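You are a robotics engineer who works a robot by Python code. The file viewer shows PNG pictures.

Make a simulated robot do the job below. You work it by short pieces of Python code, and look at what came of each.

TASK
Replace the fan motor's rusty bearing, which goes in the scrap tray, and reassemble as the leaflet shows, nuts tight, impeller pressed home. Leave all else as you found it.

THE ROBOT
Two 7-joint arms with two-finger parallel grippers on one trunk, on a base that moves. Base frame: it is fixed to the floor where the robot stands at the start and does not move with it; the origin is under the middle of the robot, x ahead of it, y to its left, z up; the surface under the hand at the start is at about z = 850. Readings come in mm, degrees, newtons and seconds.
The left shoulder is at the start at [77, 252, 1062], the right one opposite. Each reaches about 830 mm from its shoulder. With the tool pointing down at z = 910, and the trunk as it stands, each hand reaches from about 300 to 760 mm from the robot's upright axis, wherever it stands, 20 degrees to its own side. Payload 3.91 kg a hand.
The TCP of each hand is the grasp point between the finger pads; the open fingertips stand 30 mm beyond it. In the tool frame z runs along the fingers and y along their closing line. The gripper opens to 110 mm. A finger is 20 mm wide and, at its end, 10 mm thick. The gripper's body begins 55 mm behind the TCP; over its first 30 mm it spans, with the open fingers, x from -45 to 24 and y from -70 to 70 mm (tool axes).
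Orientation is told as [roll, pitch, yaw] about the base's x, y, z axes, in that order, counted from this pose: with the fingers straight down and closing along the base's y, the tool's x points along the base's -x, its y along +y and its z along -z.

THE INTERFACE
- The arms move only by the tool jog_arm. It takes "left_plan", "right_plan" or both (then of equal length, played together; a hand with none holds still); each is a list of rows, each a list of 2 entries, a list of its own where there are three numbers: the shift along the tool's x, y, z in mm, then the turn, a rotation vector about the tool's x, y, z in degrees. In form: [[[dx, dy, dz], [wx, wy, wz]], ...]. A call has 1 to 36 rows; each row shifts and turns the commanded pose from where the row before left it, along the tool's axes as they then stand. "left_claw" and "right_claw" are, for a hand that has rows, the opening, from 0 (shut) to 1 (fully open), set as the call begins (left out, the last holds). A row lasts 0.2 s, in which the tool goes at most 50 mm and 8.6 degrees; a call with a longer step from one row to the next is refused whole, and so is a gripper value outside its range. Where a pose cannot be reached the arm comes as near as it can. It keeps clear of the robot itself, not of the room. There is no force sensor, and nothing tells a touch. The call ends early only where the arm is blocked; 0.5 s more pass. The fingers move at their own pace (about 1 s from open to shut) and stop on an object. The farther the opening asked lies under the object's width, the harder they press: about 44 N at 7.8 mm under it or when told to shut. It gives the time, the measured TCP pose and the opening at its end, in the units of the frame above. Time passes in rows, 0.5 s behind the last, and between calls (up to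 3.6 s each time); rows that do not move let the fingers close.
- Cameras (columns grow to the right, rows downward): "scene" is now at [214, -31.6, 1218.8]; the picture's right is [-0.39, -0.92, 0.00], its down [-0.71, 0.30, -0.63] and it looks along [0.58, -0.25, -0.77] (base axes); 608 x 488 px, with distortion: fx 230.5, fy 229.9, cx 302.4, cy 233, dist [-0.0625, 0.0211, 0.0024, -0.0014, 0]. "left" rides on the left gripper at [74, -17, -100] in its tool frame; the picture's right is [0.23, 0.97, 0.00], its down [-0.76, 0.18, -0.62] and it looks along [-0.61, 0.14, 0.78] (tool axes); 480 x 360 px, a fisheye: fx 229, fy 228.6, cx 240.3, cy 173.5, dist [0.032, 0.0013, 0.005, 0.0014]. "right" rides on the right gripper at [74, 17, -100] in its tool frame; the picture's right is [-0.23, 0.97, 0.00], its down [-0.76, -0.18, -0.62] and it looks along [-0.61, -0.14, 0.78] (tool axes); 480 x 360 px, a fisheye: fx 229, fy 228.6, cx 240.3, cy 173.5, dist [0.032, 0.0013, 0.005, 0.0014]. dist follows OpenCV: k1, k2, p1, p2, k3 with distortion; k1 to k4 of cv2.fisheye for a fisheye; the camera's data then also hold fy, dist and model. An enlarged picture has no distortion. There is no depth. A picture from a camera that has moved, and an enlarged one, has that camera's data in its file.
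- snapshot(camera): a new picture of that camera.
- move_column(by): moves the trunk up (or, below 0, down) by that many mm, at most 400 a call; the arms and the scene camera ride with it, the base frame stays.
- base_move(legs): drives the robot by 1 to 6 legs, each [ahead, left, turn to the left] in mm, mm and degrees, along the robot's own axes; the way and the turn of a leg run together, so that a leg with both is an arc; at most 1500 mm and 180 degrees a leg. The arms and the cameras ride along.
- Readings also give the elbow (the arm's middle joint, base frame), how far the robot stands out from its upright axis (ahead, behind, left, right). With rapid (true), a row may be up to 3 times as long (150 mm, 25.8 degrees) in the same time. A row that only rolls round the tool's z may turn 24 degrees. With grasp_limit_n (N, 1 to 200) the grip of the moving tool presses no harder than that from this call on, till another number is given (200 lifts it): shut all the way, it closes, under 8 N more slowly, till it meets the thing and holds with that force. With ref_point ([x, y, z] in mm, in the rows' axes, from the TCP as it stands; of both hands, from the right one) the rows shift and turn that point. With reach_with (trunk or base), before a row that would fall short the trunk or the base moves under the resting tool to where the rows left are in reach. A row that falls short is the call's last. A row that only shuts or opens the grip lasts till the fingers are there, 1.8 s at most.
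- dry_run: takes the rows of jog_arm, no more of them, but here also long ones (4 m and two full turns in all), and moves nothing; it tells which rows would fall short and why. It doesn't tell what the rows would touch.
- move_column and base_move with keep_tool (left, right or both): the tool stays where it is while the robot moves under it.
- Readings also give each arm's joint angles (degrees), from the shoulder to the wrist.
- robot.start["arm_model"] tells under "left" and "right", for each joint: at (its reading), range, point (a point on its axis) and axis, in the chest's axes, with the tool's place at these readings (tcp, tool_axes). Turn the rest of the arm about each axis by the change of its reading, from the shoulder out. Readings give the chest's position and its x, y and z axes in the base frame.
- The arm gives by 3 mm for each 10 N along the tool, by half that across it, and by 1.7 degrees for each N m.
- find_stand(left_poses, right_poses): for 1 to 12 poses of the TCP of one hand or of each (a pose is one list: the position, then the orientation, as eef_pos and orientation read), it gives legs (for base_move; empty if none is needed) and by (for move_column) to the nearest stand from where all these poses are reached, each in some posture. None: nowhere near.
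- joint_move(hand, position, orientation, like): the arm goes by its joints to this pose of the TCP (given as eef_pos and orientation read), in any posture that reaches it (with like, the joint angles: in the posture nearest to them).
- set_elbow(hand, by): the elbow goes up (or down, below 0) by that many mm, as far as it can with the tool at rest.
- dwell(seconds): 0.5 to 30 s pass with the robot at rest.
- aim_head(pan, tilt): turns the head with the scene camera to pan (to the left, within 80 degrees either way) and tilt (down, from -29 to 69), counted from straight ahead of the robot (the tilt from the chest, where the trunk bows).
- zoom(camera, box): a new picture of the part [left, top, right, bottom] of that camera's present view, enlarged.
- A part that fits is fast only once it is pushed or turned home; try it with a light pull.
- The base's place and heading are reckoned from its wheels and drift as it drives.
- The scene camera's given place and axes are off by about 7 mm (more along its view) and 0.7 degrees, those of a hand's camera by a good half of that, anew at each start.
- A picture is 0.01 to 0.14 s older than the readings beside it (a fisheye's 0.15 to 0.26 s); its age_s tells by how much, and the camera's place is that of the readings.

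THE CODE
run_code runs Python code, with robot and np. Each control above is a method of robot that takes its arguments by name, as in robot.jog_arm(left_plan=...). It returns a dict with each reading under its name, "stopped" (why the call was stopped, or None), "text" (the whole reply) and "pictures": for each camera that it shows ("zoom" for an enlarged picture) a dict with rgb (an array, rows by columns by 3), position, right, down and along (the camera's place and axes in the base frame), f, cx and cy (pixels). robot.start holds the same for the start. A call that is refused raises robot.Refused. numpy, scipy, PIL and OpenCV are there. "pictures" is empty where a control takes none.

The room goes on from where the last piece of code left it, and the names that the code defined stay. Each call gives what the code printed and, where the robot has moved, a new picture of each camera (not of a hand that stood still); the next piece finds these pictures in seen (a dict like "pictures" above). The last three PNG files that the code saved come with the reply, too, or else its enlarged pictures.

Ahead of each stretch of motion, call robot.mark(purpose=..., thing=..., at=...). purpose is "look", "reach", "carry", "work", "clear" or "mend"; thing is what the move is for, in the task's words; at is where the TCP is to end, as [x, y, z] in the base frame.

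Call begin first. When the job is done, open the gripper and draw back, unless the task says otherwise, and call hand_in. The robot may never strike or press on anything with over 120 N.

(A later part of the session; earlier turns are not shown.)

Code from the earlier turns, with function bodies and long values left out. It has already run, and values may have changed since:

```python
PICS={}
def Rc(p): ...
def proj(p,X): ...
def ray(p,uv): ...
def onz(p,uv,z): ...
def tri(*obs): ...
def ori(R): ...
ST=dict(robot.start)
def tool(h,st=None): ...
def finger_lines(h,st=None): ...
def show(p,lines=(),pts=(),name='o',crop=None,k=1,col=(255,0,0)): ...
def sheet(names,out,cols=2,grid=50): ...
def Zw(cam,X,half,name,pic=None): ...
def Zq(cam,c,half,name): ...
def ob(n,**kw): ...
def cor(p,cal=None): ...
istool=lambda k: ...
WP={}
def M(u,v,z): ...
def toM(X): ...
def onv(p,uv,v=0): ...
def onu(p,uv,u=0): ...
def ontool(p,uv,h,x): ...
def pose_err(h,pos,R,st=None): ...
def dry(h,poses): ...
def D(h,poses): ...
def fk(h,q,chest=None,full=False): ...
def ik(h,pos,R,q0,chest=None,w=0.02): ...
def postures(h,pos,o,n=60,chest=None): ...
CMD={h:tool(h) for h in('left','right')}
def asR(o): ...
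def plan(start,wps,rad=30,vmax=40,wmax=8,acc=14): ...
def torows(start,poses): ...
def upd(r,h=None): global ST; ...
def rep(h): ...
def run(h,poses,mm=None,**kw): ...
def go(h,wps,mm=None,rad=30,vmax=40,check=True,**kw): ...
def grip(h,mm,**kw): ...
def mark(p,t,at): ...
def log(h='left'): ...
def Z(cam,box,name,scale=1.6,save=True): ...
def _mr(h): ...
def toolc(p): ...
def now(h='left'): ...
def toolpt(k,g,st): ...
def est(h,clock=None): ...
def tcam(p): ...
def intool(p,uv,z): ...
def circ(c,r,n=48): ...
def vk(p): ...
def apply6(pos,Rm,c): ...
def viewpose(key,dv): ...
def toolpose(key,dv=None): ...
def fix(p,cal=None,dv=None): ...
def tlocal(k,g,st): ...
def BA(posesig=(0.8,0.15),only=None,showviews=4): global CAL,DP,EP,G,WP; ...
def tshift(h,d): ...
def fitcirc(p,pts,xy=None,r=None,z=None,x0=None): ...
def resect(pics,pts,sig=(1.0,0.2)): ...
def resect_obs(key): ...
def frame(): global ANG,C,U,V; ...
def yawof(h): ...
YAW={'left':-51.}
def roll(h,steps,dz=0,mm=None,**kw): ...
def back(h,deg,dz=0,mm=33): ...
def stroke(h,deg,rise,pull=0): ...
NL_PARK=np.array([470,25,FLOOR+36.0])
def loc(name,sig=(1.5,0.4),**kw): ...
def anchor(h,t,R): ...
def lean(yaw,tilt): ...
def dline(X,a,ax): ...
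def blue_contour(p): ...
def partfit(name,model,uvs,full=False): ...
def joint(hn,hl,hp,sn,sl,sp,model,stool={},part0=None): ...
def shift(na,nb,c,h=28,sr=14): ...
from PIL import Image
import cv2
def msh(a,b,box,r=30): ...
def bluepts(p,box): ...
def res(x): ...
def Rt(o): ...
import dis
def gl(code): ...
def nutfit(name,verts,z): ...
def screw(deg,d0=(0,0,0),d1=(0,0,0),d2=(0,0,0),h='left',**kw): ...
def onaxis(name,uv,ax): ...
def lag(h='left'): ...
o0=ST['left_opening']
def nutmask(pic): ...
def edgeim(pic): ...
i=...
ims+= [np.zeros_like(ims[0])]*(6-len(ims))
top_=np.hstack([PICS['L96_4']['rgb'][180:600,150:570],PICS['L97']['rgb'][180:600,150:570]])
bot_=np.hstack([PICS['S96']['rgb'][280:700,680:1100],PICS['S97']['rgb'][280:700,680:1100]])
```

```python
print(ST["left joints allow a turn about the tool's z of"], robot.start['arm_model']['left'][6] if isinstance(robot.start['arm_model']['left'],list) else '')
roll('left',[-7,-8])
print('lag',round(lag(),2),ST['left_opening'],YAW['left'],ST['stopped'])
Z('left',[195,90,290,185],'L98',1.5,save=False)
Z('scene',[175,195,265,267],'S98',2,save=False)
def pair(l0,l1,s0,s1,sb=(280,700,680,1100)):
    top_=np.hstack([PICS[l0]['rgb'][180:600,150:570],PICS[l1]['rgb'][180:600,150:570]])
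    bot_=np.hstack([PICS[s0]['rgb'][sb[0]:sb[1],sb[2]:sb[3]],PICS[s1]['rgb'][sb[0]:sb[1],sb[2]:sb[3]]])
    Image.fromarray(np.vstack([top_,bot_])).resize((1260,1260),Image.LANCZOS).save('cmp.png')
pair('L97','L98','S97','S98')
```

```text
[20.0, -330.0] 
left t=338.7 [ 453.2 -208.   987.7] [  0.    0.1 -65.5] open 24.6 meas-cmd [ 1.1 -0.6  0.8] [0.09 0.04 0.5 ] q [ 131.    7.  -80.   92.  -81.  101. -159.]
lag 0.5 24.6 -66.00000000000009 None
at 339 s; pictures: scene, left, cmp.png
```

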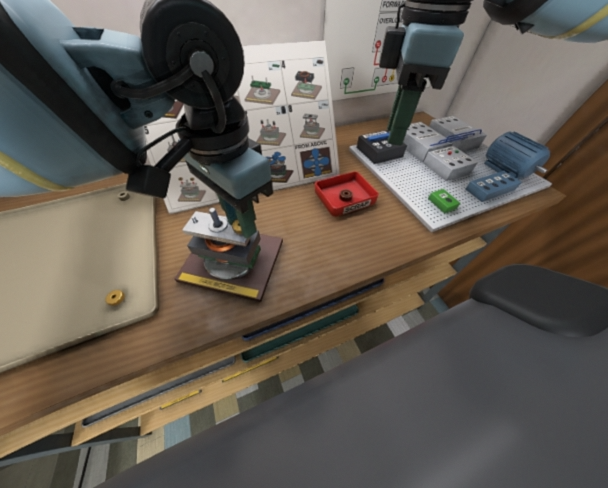

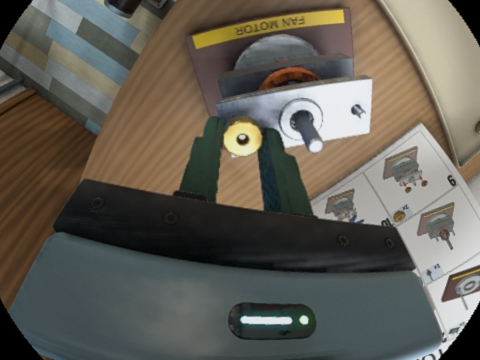

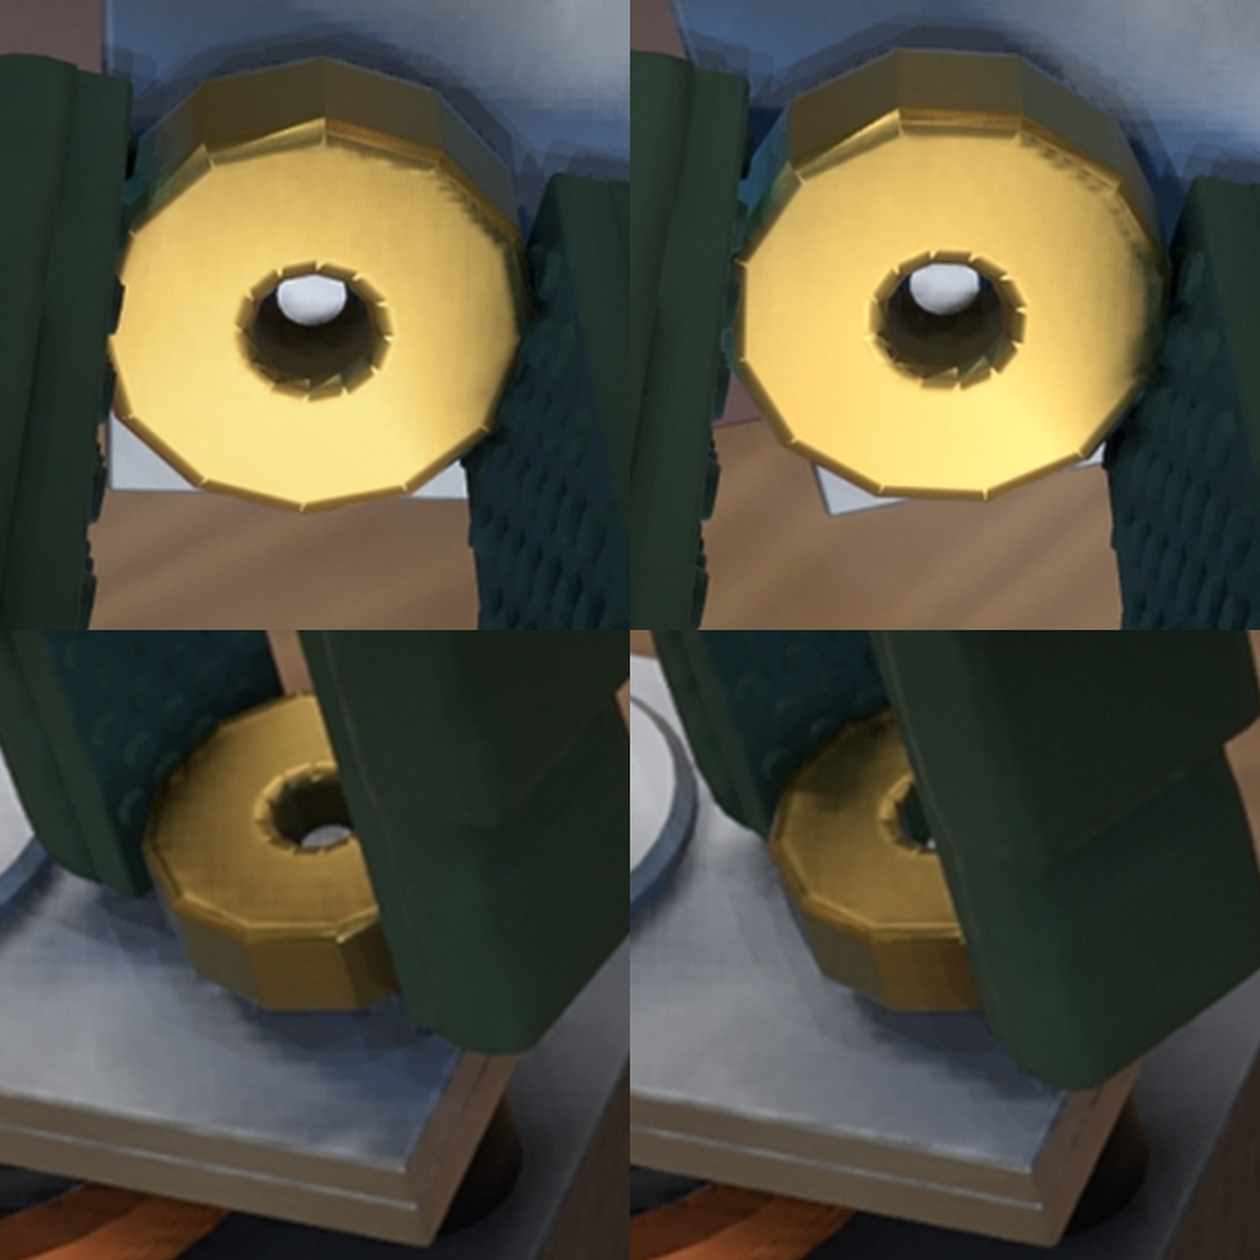

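```python
pair('L23','L97','S8','S97')
print(PICS['S8']['st']['clock'],PICS['S8']['position'],PICS['S97']['position'])
```

```text
12.2 [ 214.4 -204.7 1220.2] [ 215.7 -204.4 1216.3]
at 339 s; pictures: cmp.png
```

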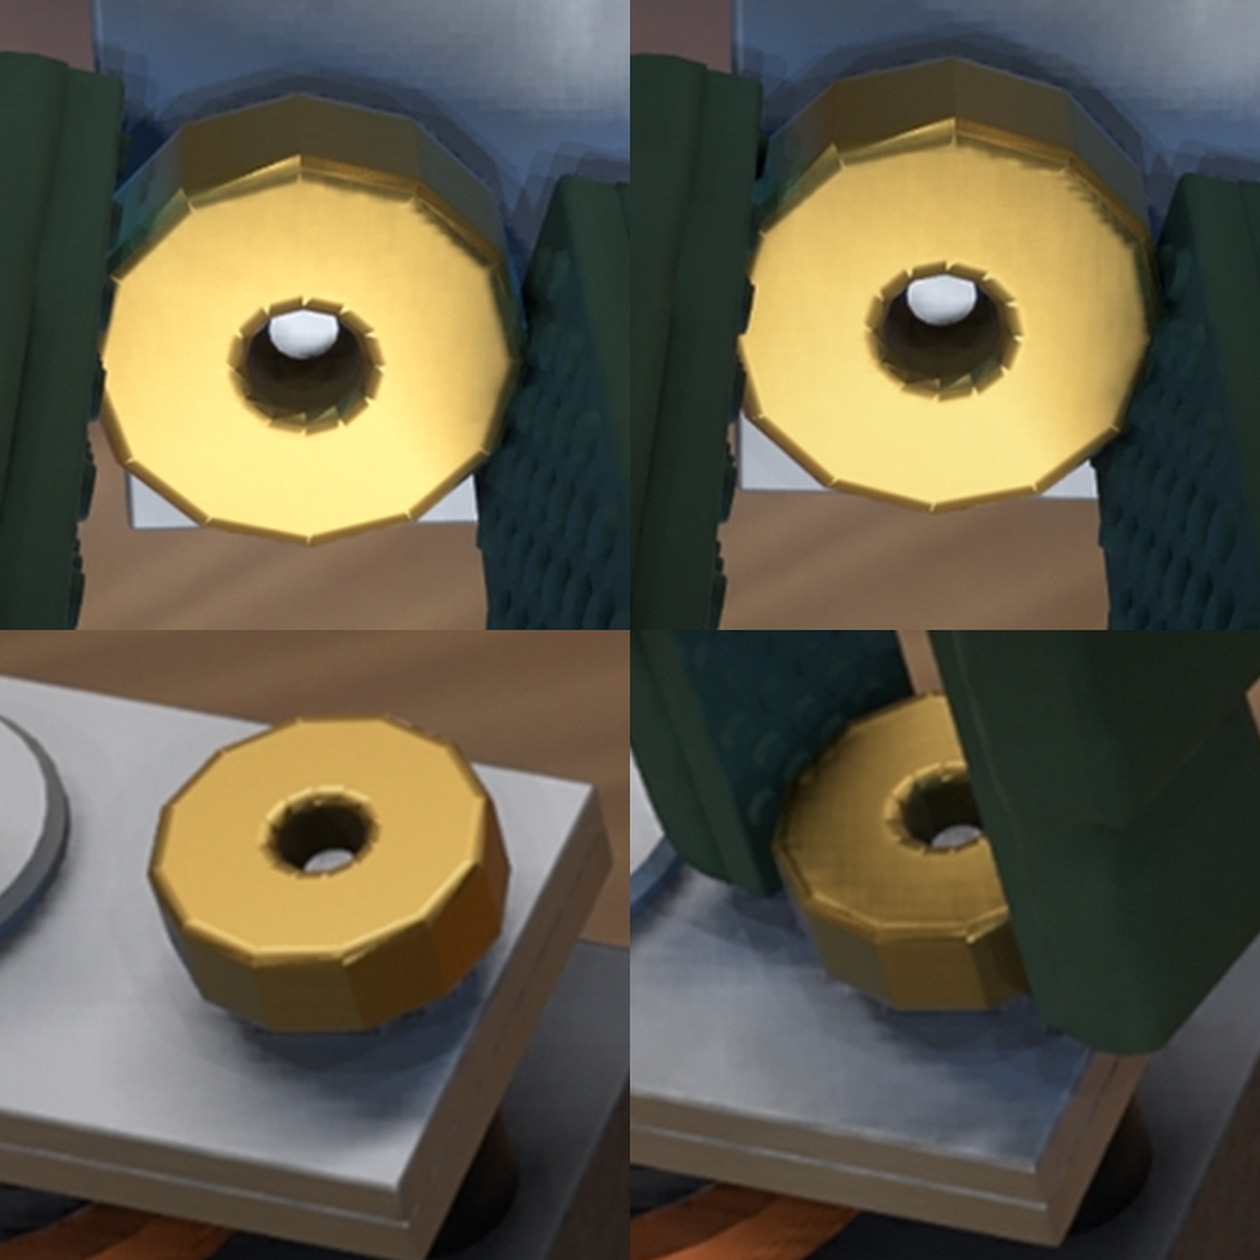

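```python
pp=CMD['left'][0].copy()
mark("clear","nut",[pp[0],pp[1],1032])
grip('left',34)
mark("reach","nut",list(NL_PARK))
go('left',[(np.array([pp[0],pp[1],1034.]),-45,20),(np.array([462,-90,1034.]),25),(np.array([NL_PARK[0],NL_PARK[1],965.]),100),(np.array([NL_PARK[0],NL_PARK[1],914.]),120,20)],rad=22);YAW['left']=120
Z('left',[195,90,290,185],'L99',1.5)
Z('scene',[175,195,265,267],'S99',2)
```

```text
left t=339.2 [ 453.6 -208.4  986.8] [  0.1   0.  -66.2] open 33.4 meas-cmd [ 1.5 -1.  -0.1] [ 0.04 -0.09 -0.2 ] q [ 131.    7.  -80.   93.  -81.  101. -159.]
left t=344.7 [469.1  23.2 914.4] [  0.2   0.1 119.9] open 33.4 meas-cmd [ 0.  -0.7  0.4] [-0.19  0.12 -0.1 ] q [ 138.   45. -102.  114.  -80.   85.    7.]
at 345 s; pictures: scene, left, L99.png, S99.png
```

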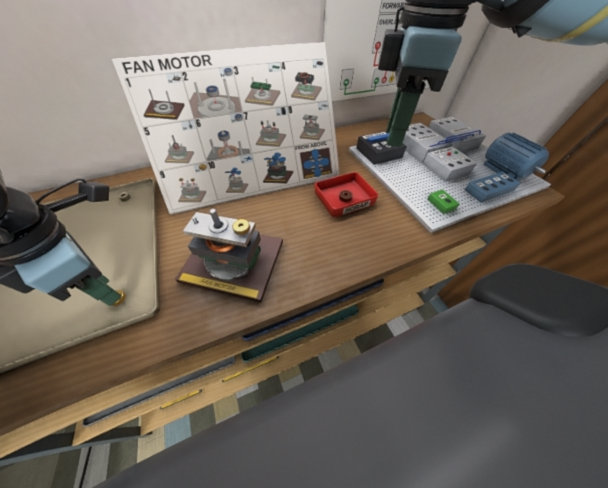

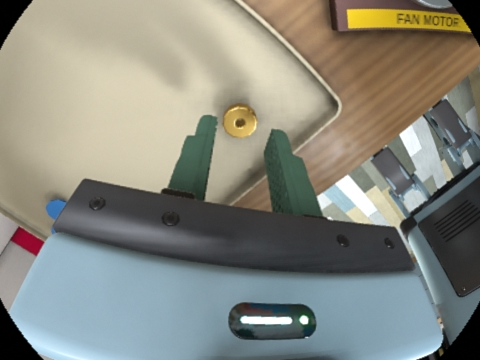

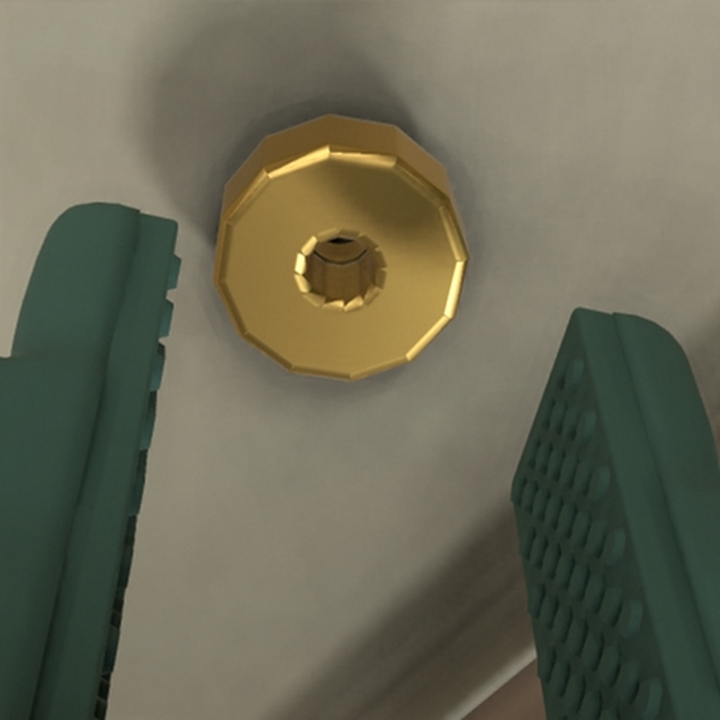

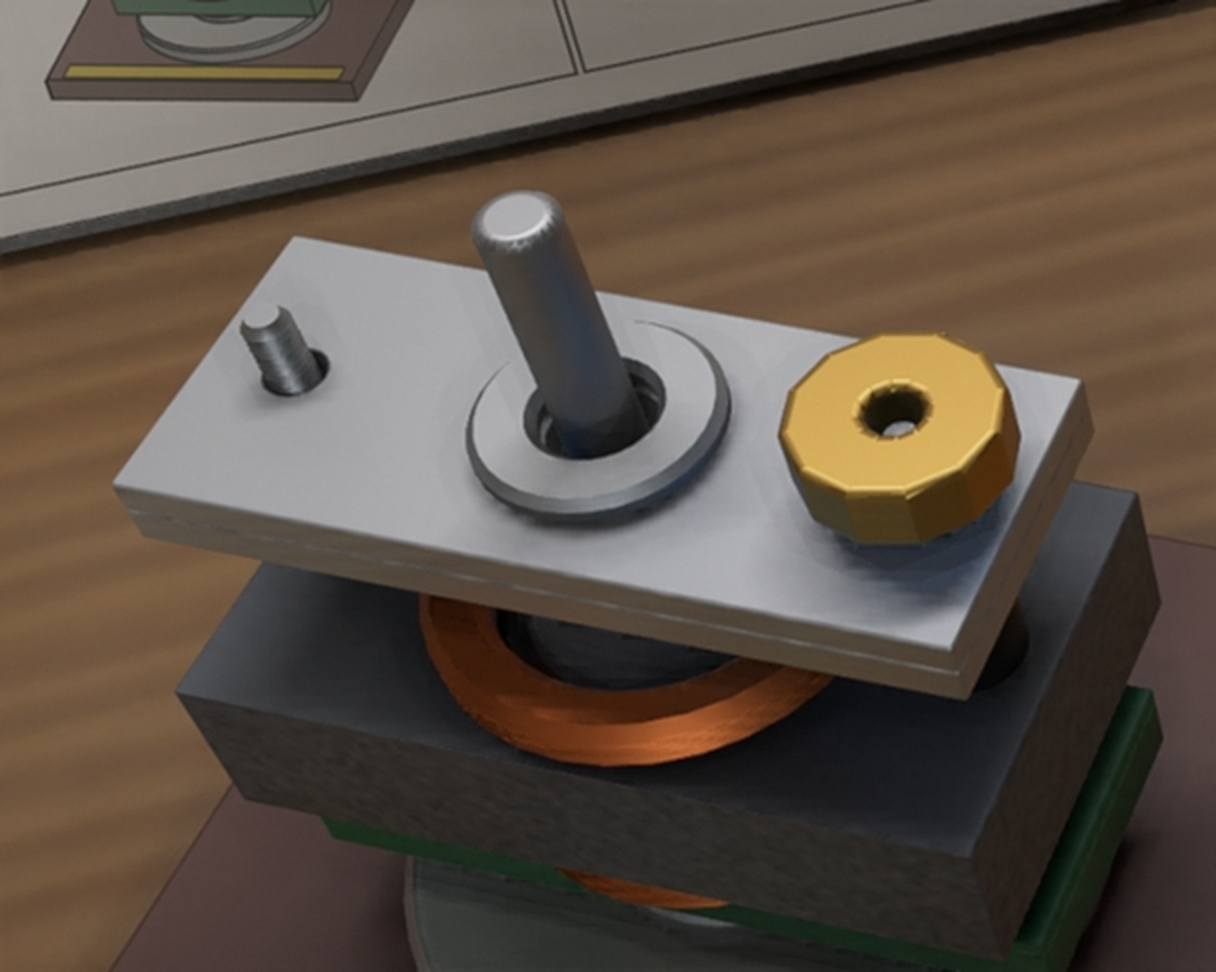

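```python
vs=[(329,146),(397,157),(448,200),(468,260),(452,318),(411,362),(353,380),(290,373),(239,337),(215,282),(223,221),(264,170)]
xx,ph=nutfit('L99',vs,47.6)
cn=intool(PICS['L99'],(340,270),47.6);print(cn)
yw=120+(15-ph if ph>0 else -15-ph);print(yw)
pp=CMD['left'][0]+CMD['left'][1]@np.array([cn[0]+0.8,cn[1]-0.3,0]);pp[2]=888.3
print(pp)
go('left',[(pp,yw,9)],mm=34);YAW['left']=yw
grip('left',0)
Z('left',[195,90,290,185],'L100',1.5)
assert 22.5<ST['left_opening']<25.2
tg=M(40,0,1002)+np.array([1.8,-1.4,0])
mark("carry","nut",list(M(40,0,993)))
go('left',[(pp+np.array([0,0,45]),yw+10,22),(np.array([485,-50,1015.]),205),(np.array([tg[0],tg[1],1018.]),272),(tg,279,10)],rad=18);YAW['left']=279
Z('left',[195,90,290,185],'L101b',1.5)
Z('left',[100,0,320,200],'L101c',2.2)
Z('scene',[175,195,265,267],'S101',2)
```

```text
L99 z 47.6 centre,r [ 0.2  -1.28 12.5 ] vertex phase 11.6
[ 0.12 -1.31 47.6 ]
123.44268572375447
[470.95  23.91 888.3 ]
left t=345.8 [471.7  23.1 890.3] [  0.1   0.  123.2] open 33.4 meas-cmd [ 0.75 -0.81  2.  ] [-0.05  0.08 -0.24] q [ 137.   45. -104.  114.  -82.   82.   10.]
left t=346.4 [471.8  23.1 890.5] [  0.1   0.  123.2] open 23.1 meas-cmd [ 0.85 -0.81  2.2 ] [-0.05  0.08 -0.24] q [ 137.   45. -104.  114.  -82.   82.   10.]
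left t=351.3 [ 500.8 -143.7 1002.8] [  0.   -0.2 -81.2] open 23.1 meas-cmd [ 1.02 -0.87  0.8 ] [-0.2  -0.03 -0.2 ] q [ 157.   13. -112.   90.  -56.   78.  166.]
at 351 s; pictures: scene, left, L101b.png, L101c.png, S101.png
```

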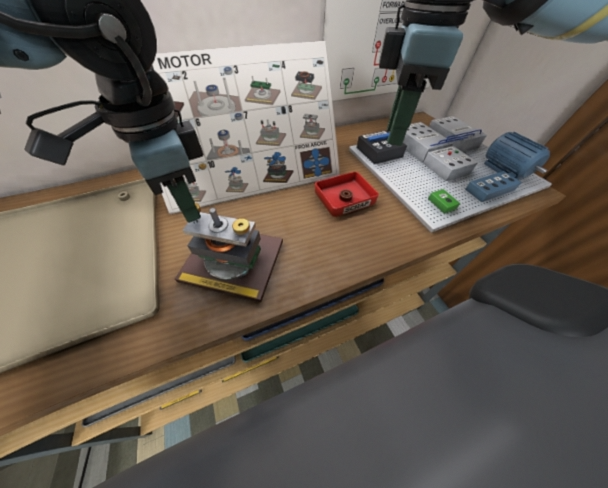

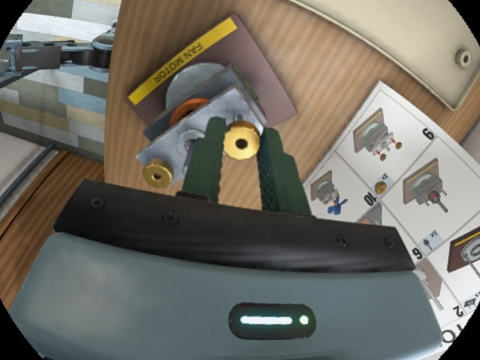

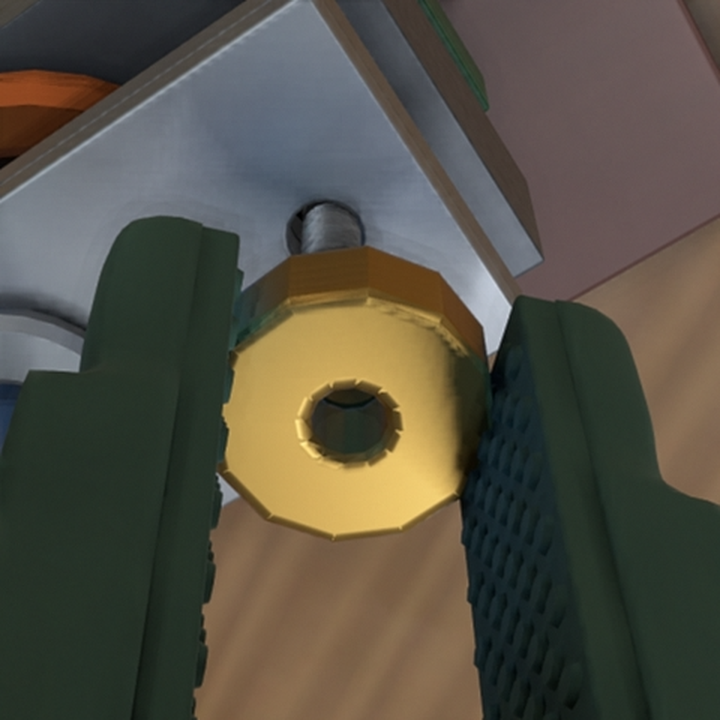

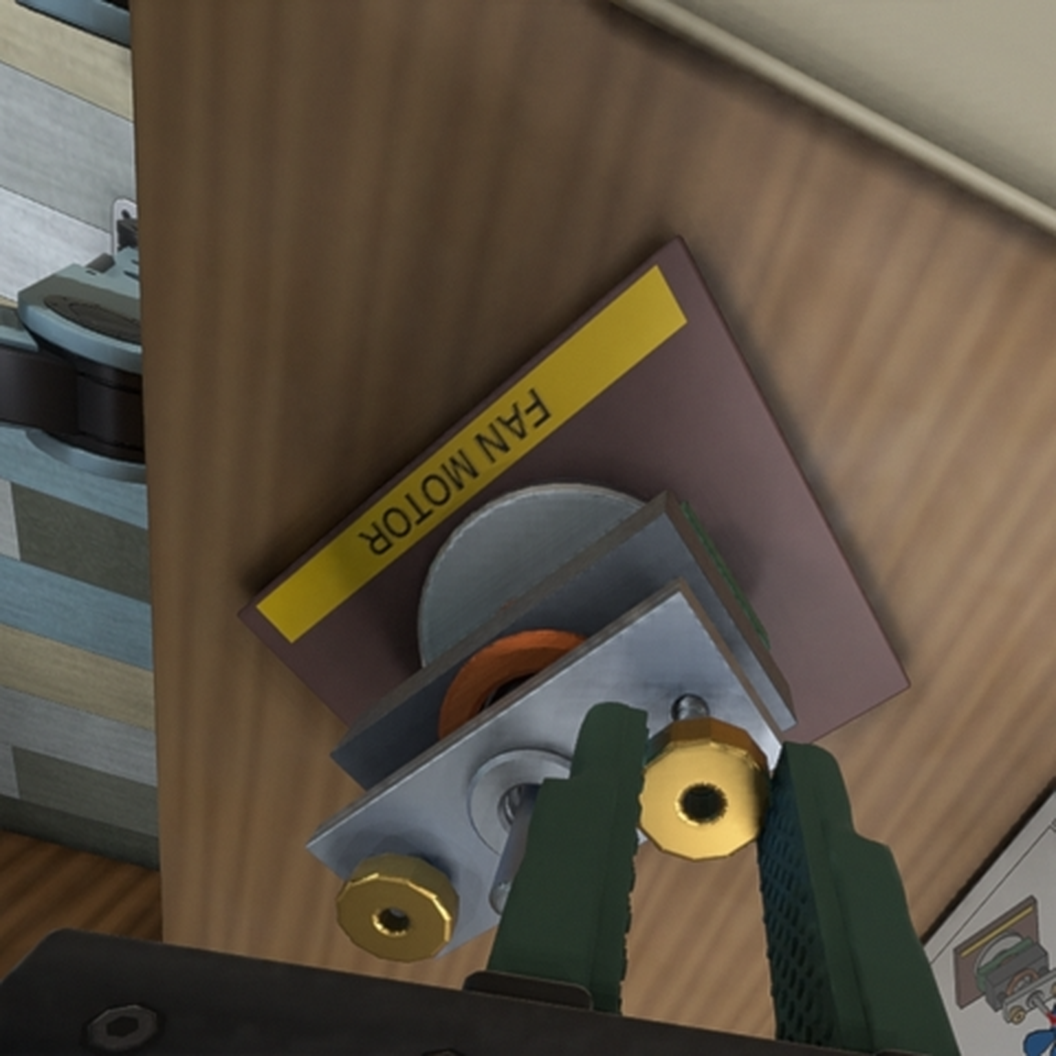

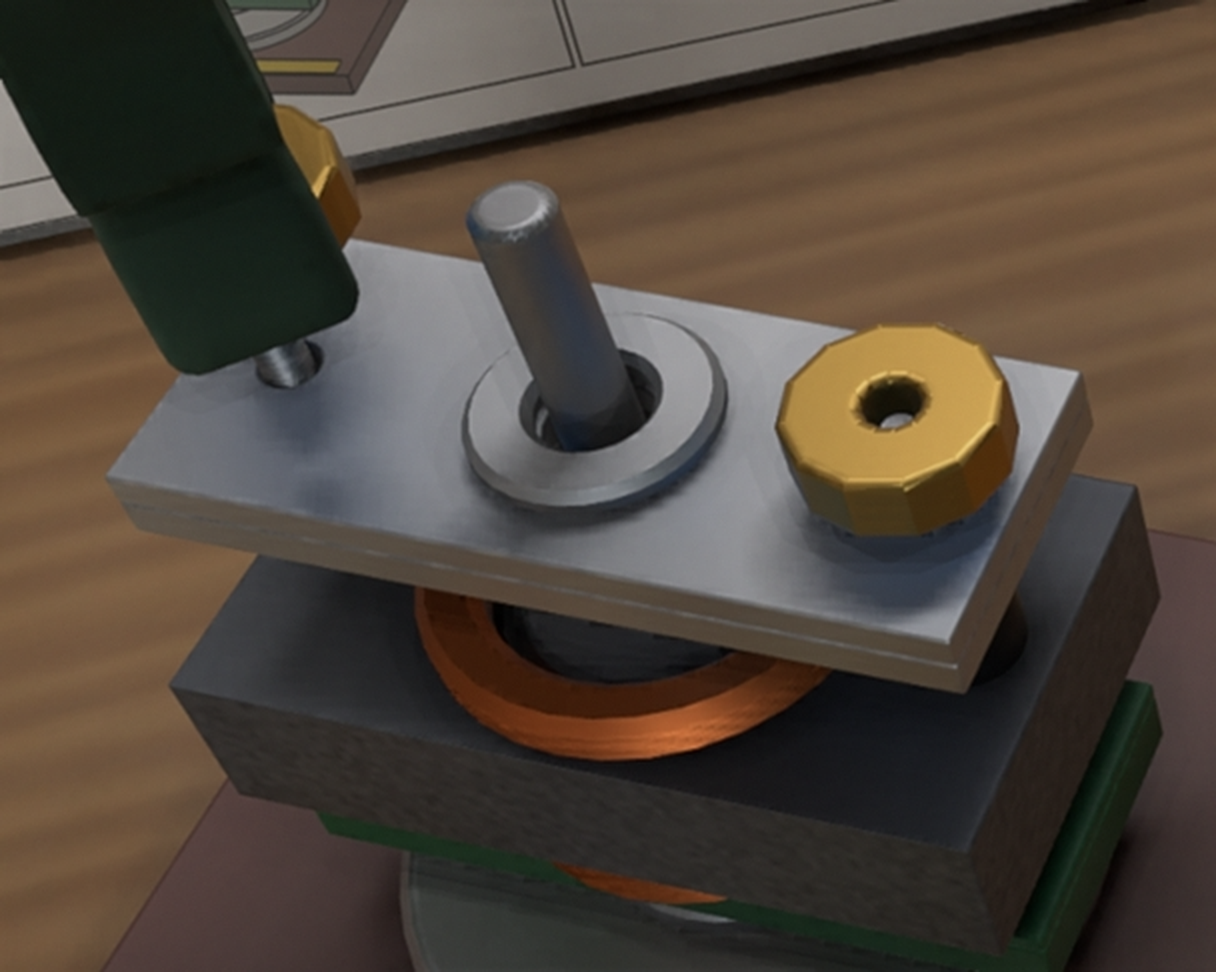

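```python
t2,R2=loc('L101c',labNR=(256,606),labFR=(291,643),labNL=(657,265),labFL=(687,321),stFRt=(331,755),stFLt=(665,513),nutR=(393,919,2),plFRt=(306,849,4),plFLt=(680,592,4))
print('stud in tool',R2.T@(WP['studL']-t2))
print('stud foot',intool(PICS['L101b'],(332,233),t2[2]-951.5),'hole',intool(PICS['L101b'],(325,235),t2[2]-951.5))
vs=[(368,290),(441,314),(481,370),(487,435),(459,497),(401,534),(334,541),(272,519),(226,470),(216,408),(236,345),(287,301)]
for z in (21,22,23): nutfit('L101b',vs,z); print(intool(PICS['L101b'],(350,424),z))
vs=[(351,268),(431,284),(483,334),(501,403),(482,468),(427,512),(358,525),(292,511),(240,471),(218,411),(228,345),(274,290)]
nutfit('L89b',vs,21)
```

```text
tool [ 500.16 -141.82 1004.74] [  0.26  -0.36 -81.96] motor frame [  40.96    2.   1004.74] fit 1.9 tool-cmd [0.38 1.01 2.74]
stud in tool [ 0.87 -2.23 43.67]
stud foot [ 1.21 -2.37 53.24] hole [ 0.84 -3.01 53.24]
L101b z 21 centre,r [-0.93 -0.07 12.25] vertex phase -6.6
[-1.17 -0.2  21.  ]
L101b z 22 centre,r [-1.51  0.08 12.35] vertex phase -6.6
[-1.75 -0.06 22.  ]
L101b z 23 centre,r [-2.09  0.22 12.45] vertex phase -6.6
[-2.34  0.09 23.  ]
L89b z 21 centre,r [ 0.92  0.11 12.44] vertex phase -14.9
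at 351 s; pictures: none, as the robot has not moved
```

```python
pp=CMD['left'][0]+CMD['left'][1]@np.array([2.8,-2.4,0])
go('left',[(np.array([pp[0],pp[1],1000.5]),279,2.2),(np.array([pp[0],pp[1],992.0]),279,2.2)],rad=0.5)
Z('left',[195,90,290,185],'L102b',1.5)
Z('left',[100,0,320,200],'L102c',2.2)
print(CMD['left'][0])
```

```text
left t=352.8 [ 497.2 -140.3  992.2] [  0.1  -0.1 -81.2] open 23.1 meas-cmd [0.23 0.14 0.2 ] [-0.08 -0.11 -0.2 ] q [ 156.   13. -113.   92.  -57.   77.  166.]
[ 496.97 -140.44  992.  ]
at 353 s; pictures: scene, left, L102b.png, L102c.png
```

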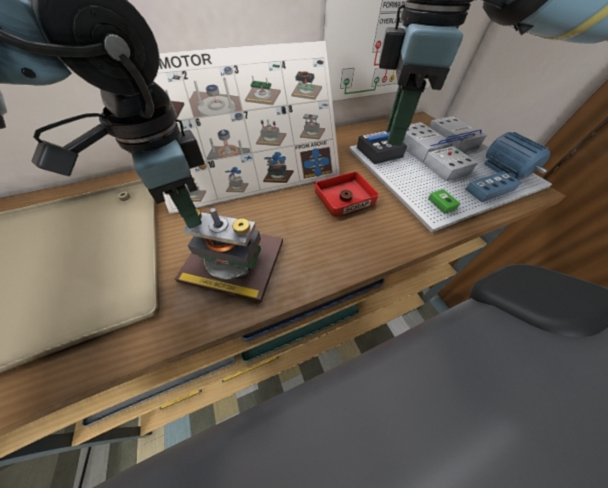

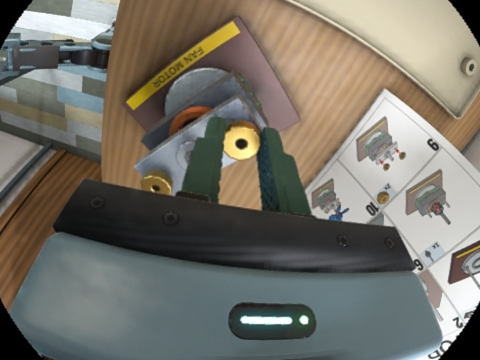

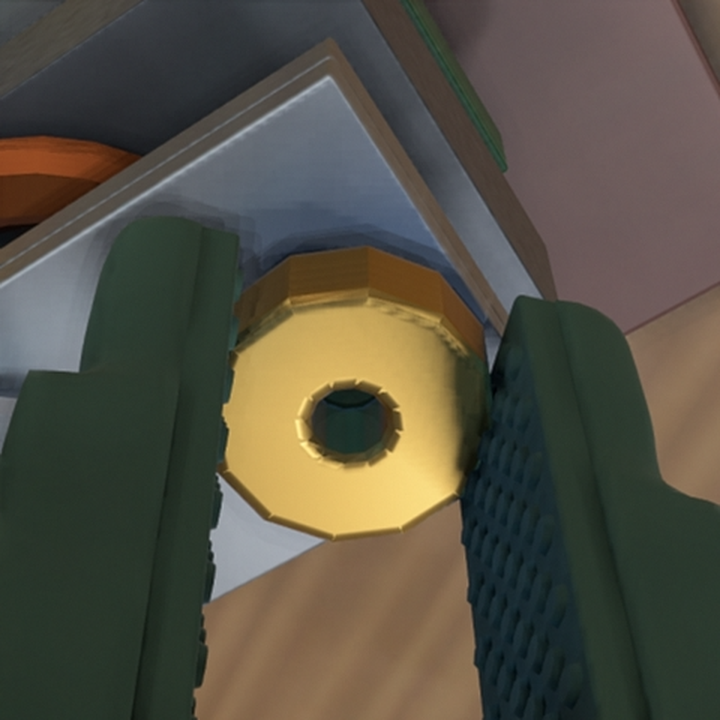

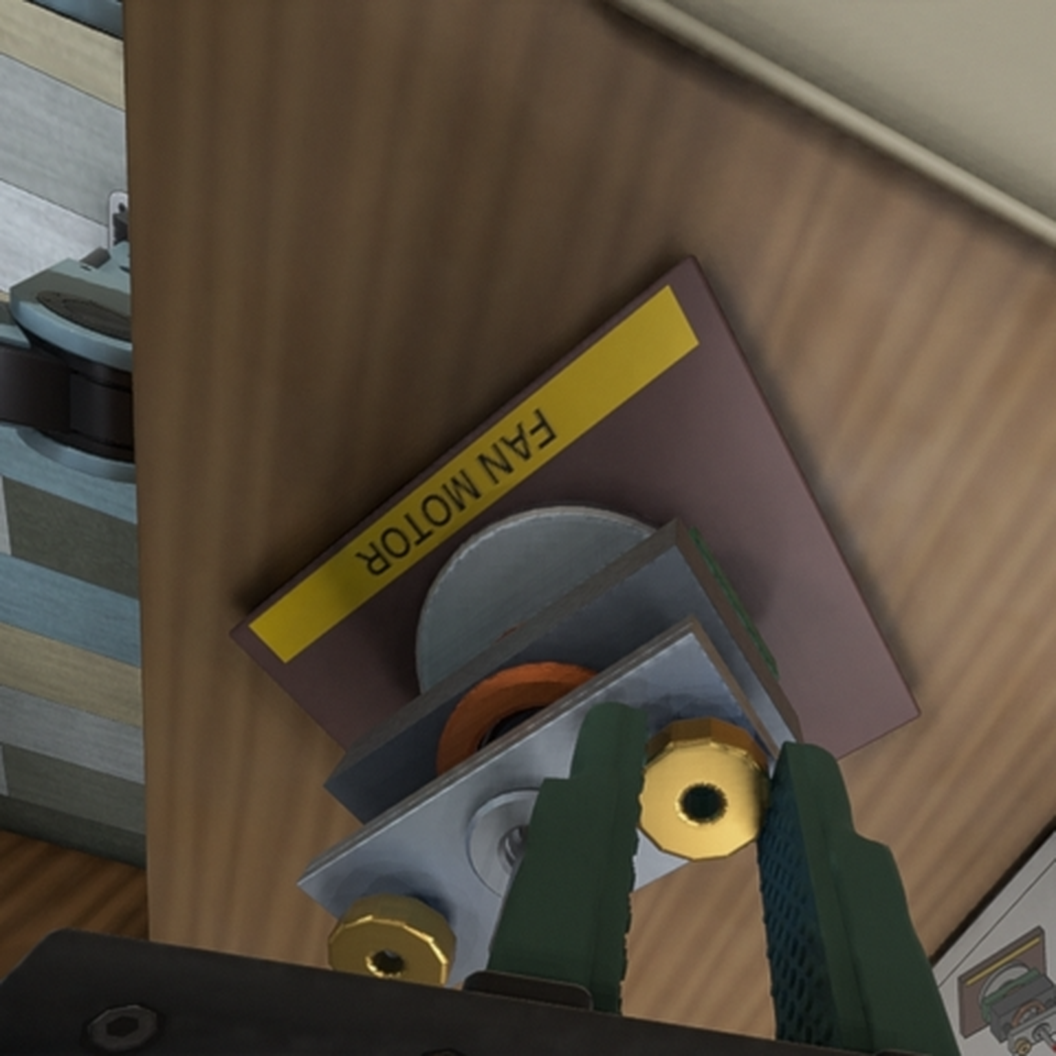

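```python
t2,R2=loc('L102c',labNR=(247,625),labFR=(285,662),labNL=(668,285),labFL=(699,344),stFRt=(324,785),stFLt=(676,542),nutR=(388,962,2),plFRt=(297,883,4),plFLt=(692,632,4))
print('stud in tool',R2.T@(WP['studL']-t2),'nut top z',t2[2]-22.7)
```

```text
tool [ 497.22 -139.58  993.88] [  0.23  -0.19 -81.23] motor frame [ 41.06  -1.7  993.88] fit 1.6 tool-cmd [0.25 0.86 1.88]
stud in tool [-1.93  0.41 32.83] nut top z 971.182723896298
at 353 s; pictures: none, as the robot has not moved
```

```python
rows=[[[0,0,0],[0,0,8]]]+[[[0,0,0],[0,0,23]]]*13
try:
    r=robot.dry_run(left_plan=rows,ref_point=[-1.9,0.1,0]);print(r['text'])
except Exception as e: print('refused',e)
dis.dis(run)
```

```text
every row is in reach
 42           RESUME                   0

 43           LOAD_GLOBAL              1 (range + NULL)
              LOAD_CONST               1 (0)
              LOAD_GLOBAL              3 (len + NULL)
              LOAD_FAST                1 (poses)
              CALL                     1
              LOAD_CONST               2 (36)
              CALL                     3
              GET_ITER
      L1:     FOR_ITER               206 (to L4)
              STORE_FAST               4 (i)

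 44           LOAD_FAST_LOAD_FAST     20 (poses, i)
              LOAD_FAST                4 (i)
              LOAD_CONST               2 (36)
              BINARY_OP                0 (+)
              BINARY_SLICE
              STORE_FAST_LOAD_FAST    80 (ch, h)
              LOAD_CONST               3 ('_plan')
              BINARY_OP                0 (+)
              LOAD_GLOBAL              5 (torows + NULL)
              LOAD_GLOBAL              6 (CMD)
              LOAD_FAST                0 (h)
              BINARY_SUBSCR
              LOAD_FAST                5 (ch)
              CALL                     2
              BUILD_MAP                1
              STORE_FAST               6 (a)

 45           LOAD_FAST                2 (mm)
              POP_JUMP_IF_NONE        39 (to L2)
              LOAD_GLOBAL              9 (float + NULL)
              LOAD_GLOBAL             11 (min + NULL)
              LOAD_CONST               4 (1)
              LOAD_GLOBAL             13 (max + NULL)
              LOAD_CONST               1 (0)
              LOAD_FAST                2 (mm)
              LOAD_CONST               5 (110)
              BINARY_OP               11 (/)
              CALL                     2
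              CALL                     2
              CALL                     1
              LOAD_FAST_LOAD_FAST     96 (a, h)
              LOAD_CONST               6 ('_claw')
              BINARY_OP                0 (+)
              STORE_SUBSCR

 46   L2:     LOAD_GLOBAL             14 (robot)
              LOAD_ATTR               16 (jog_arm)
              PUSH_NULL
              LOAD_CONST              12 (())
              BUILD_MAP                0
              LOAD_FAST                6 (a)
              DICT_MERGE               1
              LOAD_FAST                3 (kw)
              DICT_MERGE               1
              CALL_FUNCTION_EX         1
              STORE_FAST_LOAD_FAST   117 (r, ch)
              LOAD_CONST               7 (-1)
              BINARY_SUBSCR
              LOAD_GLOBAL              6 (CMD)
              LOAD_FAST                0 (h)
              STORE_SUBSCR
              LOAD_GLOBAL             19 (upd + NULL)
              LOAD_FAST                7 (r)
              CALL                     1
              POP_TOP

 47           LOAD_FAST                7 (r)
              LOAD_ATTR               21 (get + NULL|self)
              LOAD_CONST               8 ('stopped')
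              CALL                     1
              TO_BOOL
              POP_JUMP_IF_TRUE        11 (to L3)
              LOAD_CONST               9 ('short')
              LOAD_FAST                7 (r)
              LOAD_CONST              10 ('text')
              BINARY_SUBSCR
              CONTAINS_OP              0
              POP_JUMP_IF_TRUE         2 (to L3)
              JUMP_BACKWARD          154 (to L1)

 48   L3:     LOAD_GLOBAL             23 (rep + NULL)
              LOAD_FAST                0 (h)
              CALL                     1
              POP_TOP
              LOAD_GLOBAL             25 (print + NULL)
              LOAD_FAST                7 (r)
              LOAD_CONST              10 ('text')
              BINARY_SUBSCR
              CALL                     1
              POP_TOP
              LOAD_GLOBAL             27 (tool + NULL)
              LOAD_FAST                0 (h)
              CALL                     1
              LOAD_GLOBAL              6 (CMD)
              LOAD_FAST                0 (h)
              STORE_SUBSCR
              LOAD_GLOBAL             29 (RuntimeError + NULL)
              LOAD_CONST              11 ('move ended early')
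              CALL                     1
              RAISE_VARARGS            1

 43   L4:     END_FOR
              POP_TOP

 49           LOAD_GLOBAL             23 (rep + NULL)
              LOAD_FAST                0 (h)
              CALL                     1
              POP_TOP
              LOAD_FAST_CHECK          7 (r)
              RETURN_VALUE
at 353 s; pictures: scene
```

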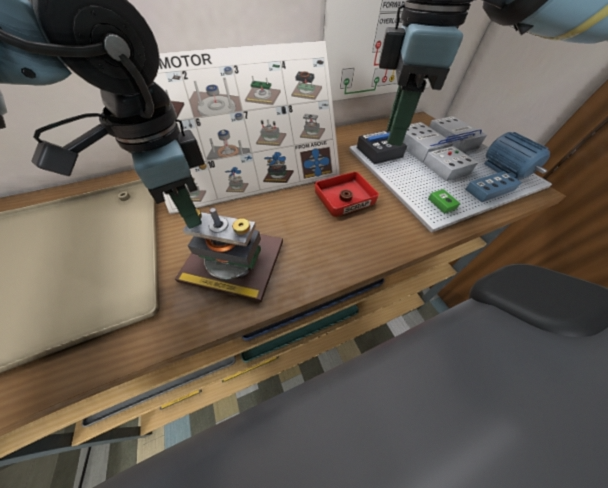

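```python
def screw_ref(deg,ref,d0=(0,0,0),d1=(0,0,0),d2=(0,0,0),h='left'):
    ref=np.array(ref,float)
    sg=np.sign(deg);mid=abs(deg)-24;n_=int(np.ceil(mid/23.9));a_=n_//2
    steps=[sg*8]+[sg*mid/n_]*a_+[sg*8]+[sg*mid/n_]*(n_-a_)+[sg*8]
    ds=[d0]+[(0,0,0)]*a_+[d1]+[(0,0,0)]*(n_-a_)+[d2]
    st_=(CMD[h][0]+CMD[h][1]@ref,CMD[h][1]);p_=st_[0].copy();y_=YAW[h];ps=[]
    for s_,d_ in zip(steps,ds):
        p_=p_+np.array(d_,float);y_+=s_;ps.append((p_.copy(),asR(y_)))
    rows_=torows(st_,ps)
    r_=robot.jog_arm(**{h+'_plan':rows_},ref_point=[float(v_) for v_ in ref])
    CMD[h]=(ps[-1][0]-ps[-1][1]@ref,ps[-1][1]);YAW[h]=y_;upd(r_);rep(h)
    if r_.get('stopped') or 'short' in r_['text']: print(r_['text'])
    return r_
mark("work","nut",[497.6,-143.2,987])
try:
    screw_ref(-330,[-1.9,0.1,0],(0,0,0),(0.5,-1.2,-0.3),(0,0,-0.3))
except robot.Refused as e:
    print('refused',e)
    ref=np.array([-1.9,0.1,0]);cen=CMD['left'][0]+CMD['left'][1]@ref;y_=279.;ps=[];p_=CMD['left'][0].copy()
    for k in range(6):
        cen=cen+np.array([0.5,-1.2,-0.6])/6
        p_=cen-asR(y_-8-23.5)@ref;y_-=8;ps.append((p_.copy(),asR(y_)))
        for _ in range(2): y_-=23.5;ps.append((p_.copy(),asR(y_)))
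    run('left',ps);YAW['left']=y_
Z('left',[195,90,290,185],'L103b',1.5)
Z('scene',[175,195,265,267],'S103',2)
print(YAW,CMD['left'][0])
```

```text
left t=356.4 [ 496.9 -140.2  992.4] [  0.3   0.  -51.3] open 23.2 meas-cmd [0.31 1.89 1.  ] [ 0.19 -0.23 -0.3 ] q [ 131.   16.  -81.   92.  -81.  101. -154.]
{'left': np.float64(-51.00000000000008), 'right': np.float64(54.23233976169537)} [ 496.59 -142.09  991.4 ]
at 356 s; pictures: scene, left, L103b.png, S103.png
```

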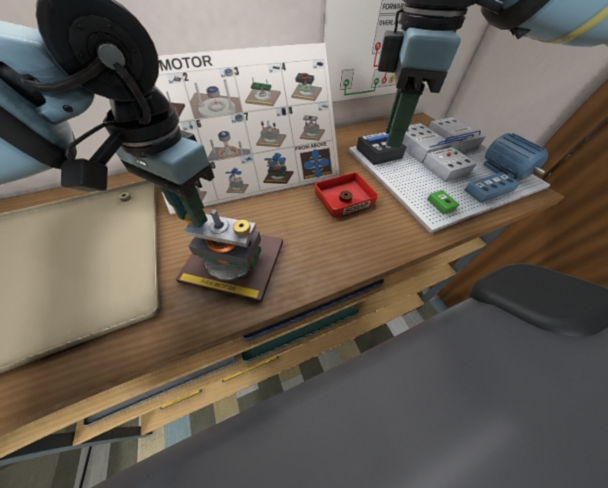

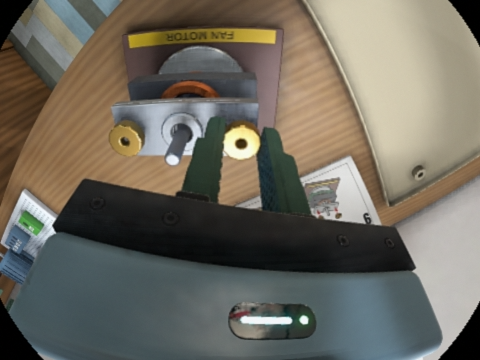

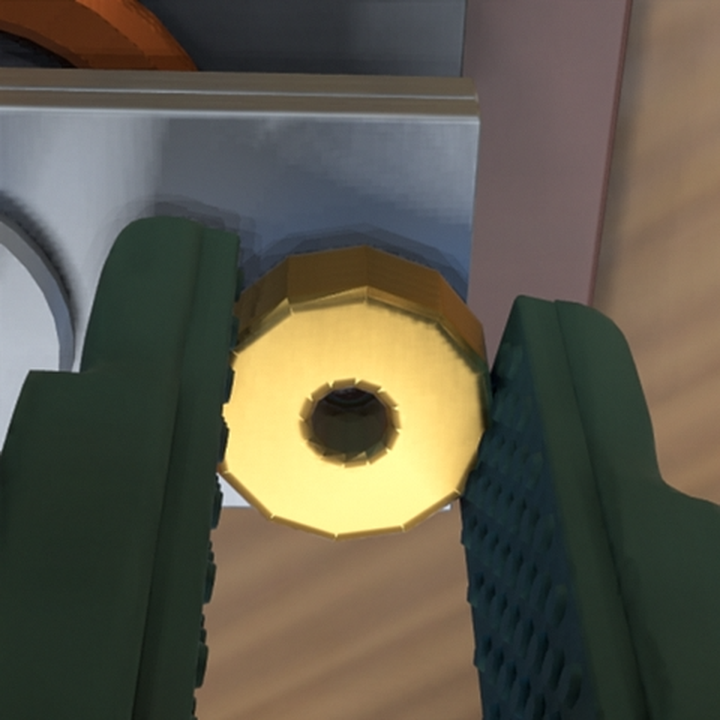

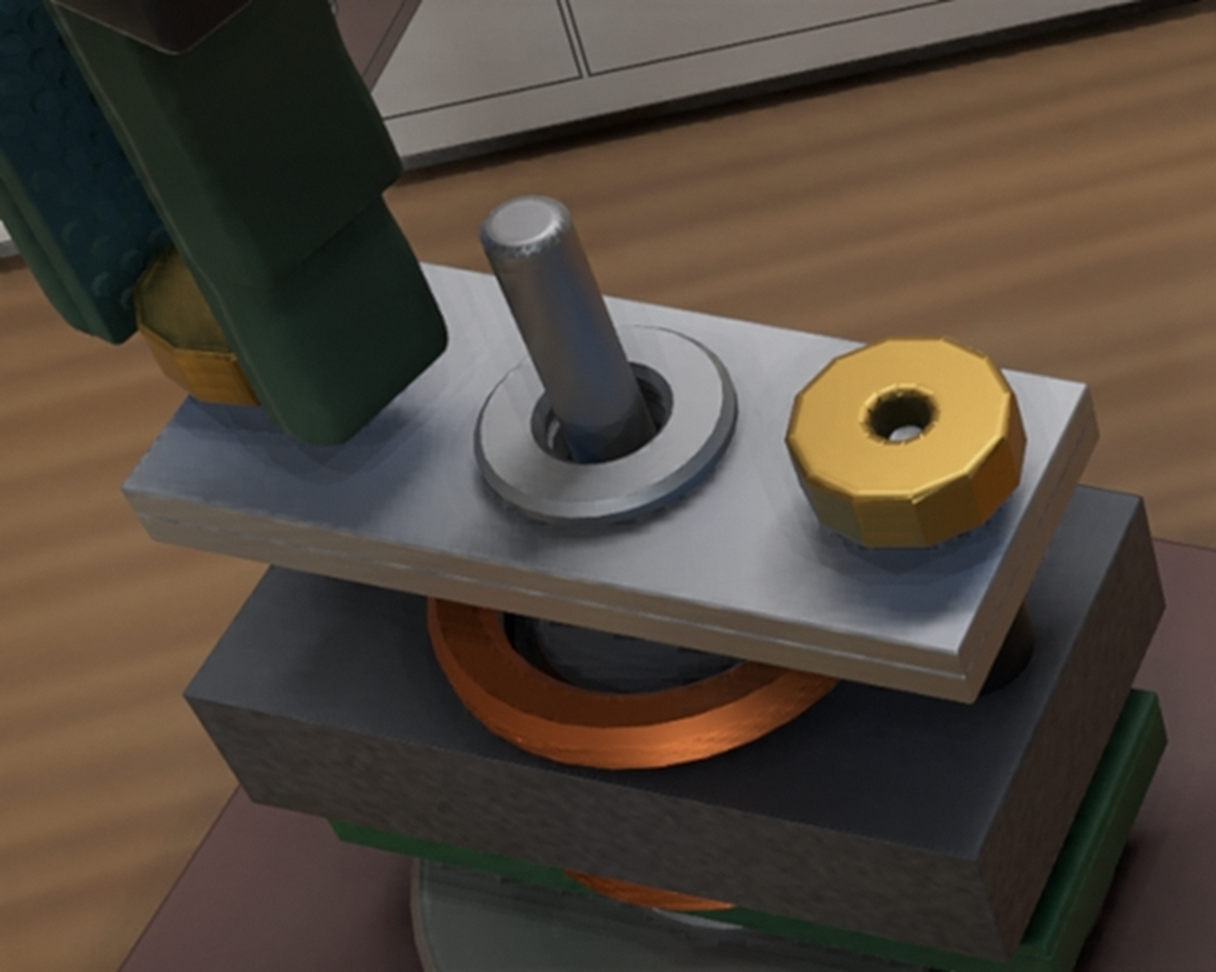

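```python
run('left',[(CMD['left'][0].copy(),CMD['left'][1])],mm=33)
c0=CMD['left'][0]
screw(330,(497.4-c0[0],-142.6-c0[1],989.4-c0[2]))
grip('left',0)
Z('left',[195,90,290,185],'L104a',1.5)
screw(-330,(0,0,-0.3),(0.2,-0.4,-0.6),(0,0,-0.3))
back('left',330,dz=0)
grip('left',0)
screw(-330,(0,0,-0.3),(0,0,-0.6),(0,0,-0.3))
Z('left',[195,90,290,185],'L104b',1.5)
Z('scene',[175,195,265,267],'S104',2)
print(YAW,CMD['left'][0],lag())
```

```text
left t=357.1 [ 497.4 -143.2  992.3] [  0.1   0.  -51.4] open 33.0 meas-cmd [ 0.81 -1.11  0.9 ] [ 0.06 -0.08 -0.4 ] q [ 131.   16.  -81.   92.  -81.  101. -154.]
left t=360.6 [ 496.9 -143.5  990. ] [  0.1  -0.1 -80.9] open 33.0 meas-cmd [-0.5 -0.9  0.6] [-0.08 -0.11  0.1 ] q [ 155.   13. -112.   92.  -58.   78.  168.]
left t=361.1 [ 497.9 -143.2  990. ] [  0.2   0.  -80.8] open 24.4 meas-cmd [ 0.5 -0.6  0.6] [ 0.03 -0.2   0.2 ] q [ 155.   13. -112.   92.  -58.   78.  168.]
left t=364.7 [ 498.8 -143.   990. ] [  0.   0. -51.] open 24.4 meas-cmd [1.2 0.  1.8] [0. 0. 0.] q [ 131.   16.  -82.   91.  -81.  100. -154.]
left t=365.2 [ 498.7 -144.2  988.4] [  0.1   0.  -51.1] open 33.6 meas-cmd [ 1.1 -1.2  0.2] [ 0.06 -0.08 -0.1 ] q [ 131.   16.  -82.   91.  -81.  100. -154.]
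left t=368.6 [ 497.5 -143.   989.2] [ -0.1  -0.1 -81. ] open 33.6 meas-cmd [-0.1  0.   1. ] [-0.11  0.08 -0.  ] q [ 154.   14. -111.   91.  -59.   78.  168.]
left t=369.2 [ 497.8 -143.   989.3] [  0.   -0.1 -80.9] open 24.2 meas-cmd [0.2 0.  1.1] [-0.1  -0.02  0.1 ] q [ 154.   14. -111.   91.  -59.   78.  168.]
left t=372.8 [ 498.5 -142.4  987.9] [  0.1  -0.2 -51.2] open 24.3 meas-cmd [0.9 0.6 0.9] [-0.09 -0.2  -0.2 ] q [ 132.   16.  -82.   91.  -81.  101. -154.]
{'left': np.float64(-51.00000000000008), 'right': np.float64(54.23233976169537)} [ 497.6 -143.   987. ] -0.1999999999999318
at 373 s; pictures: scene, left, L104a.png, L104b.png, S104.png
```

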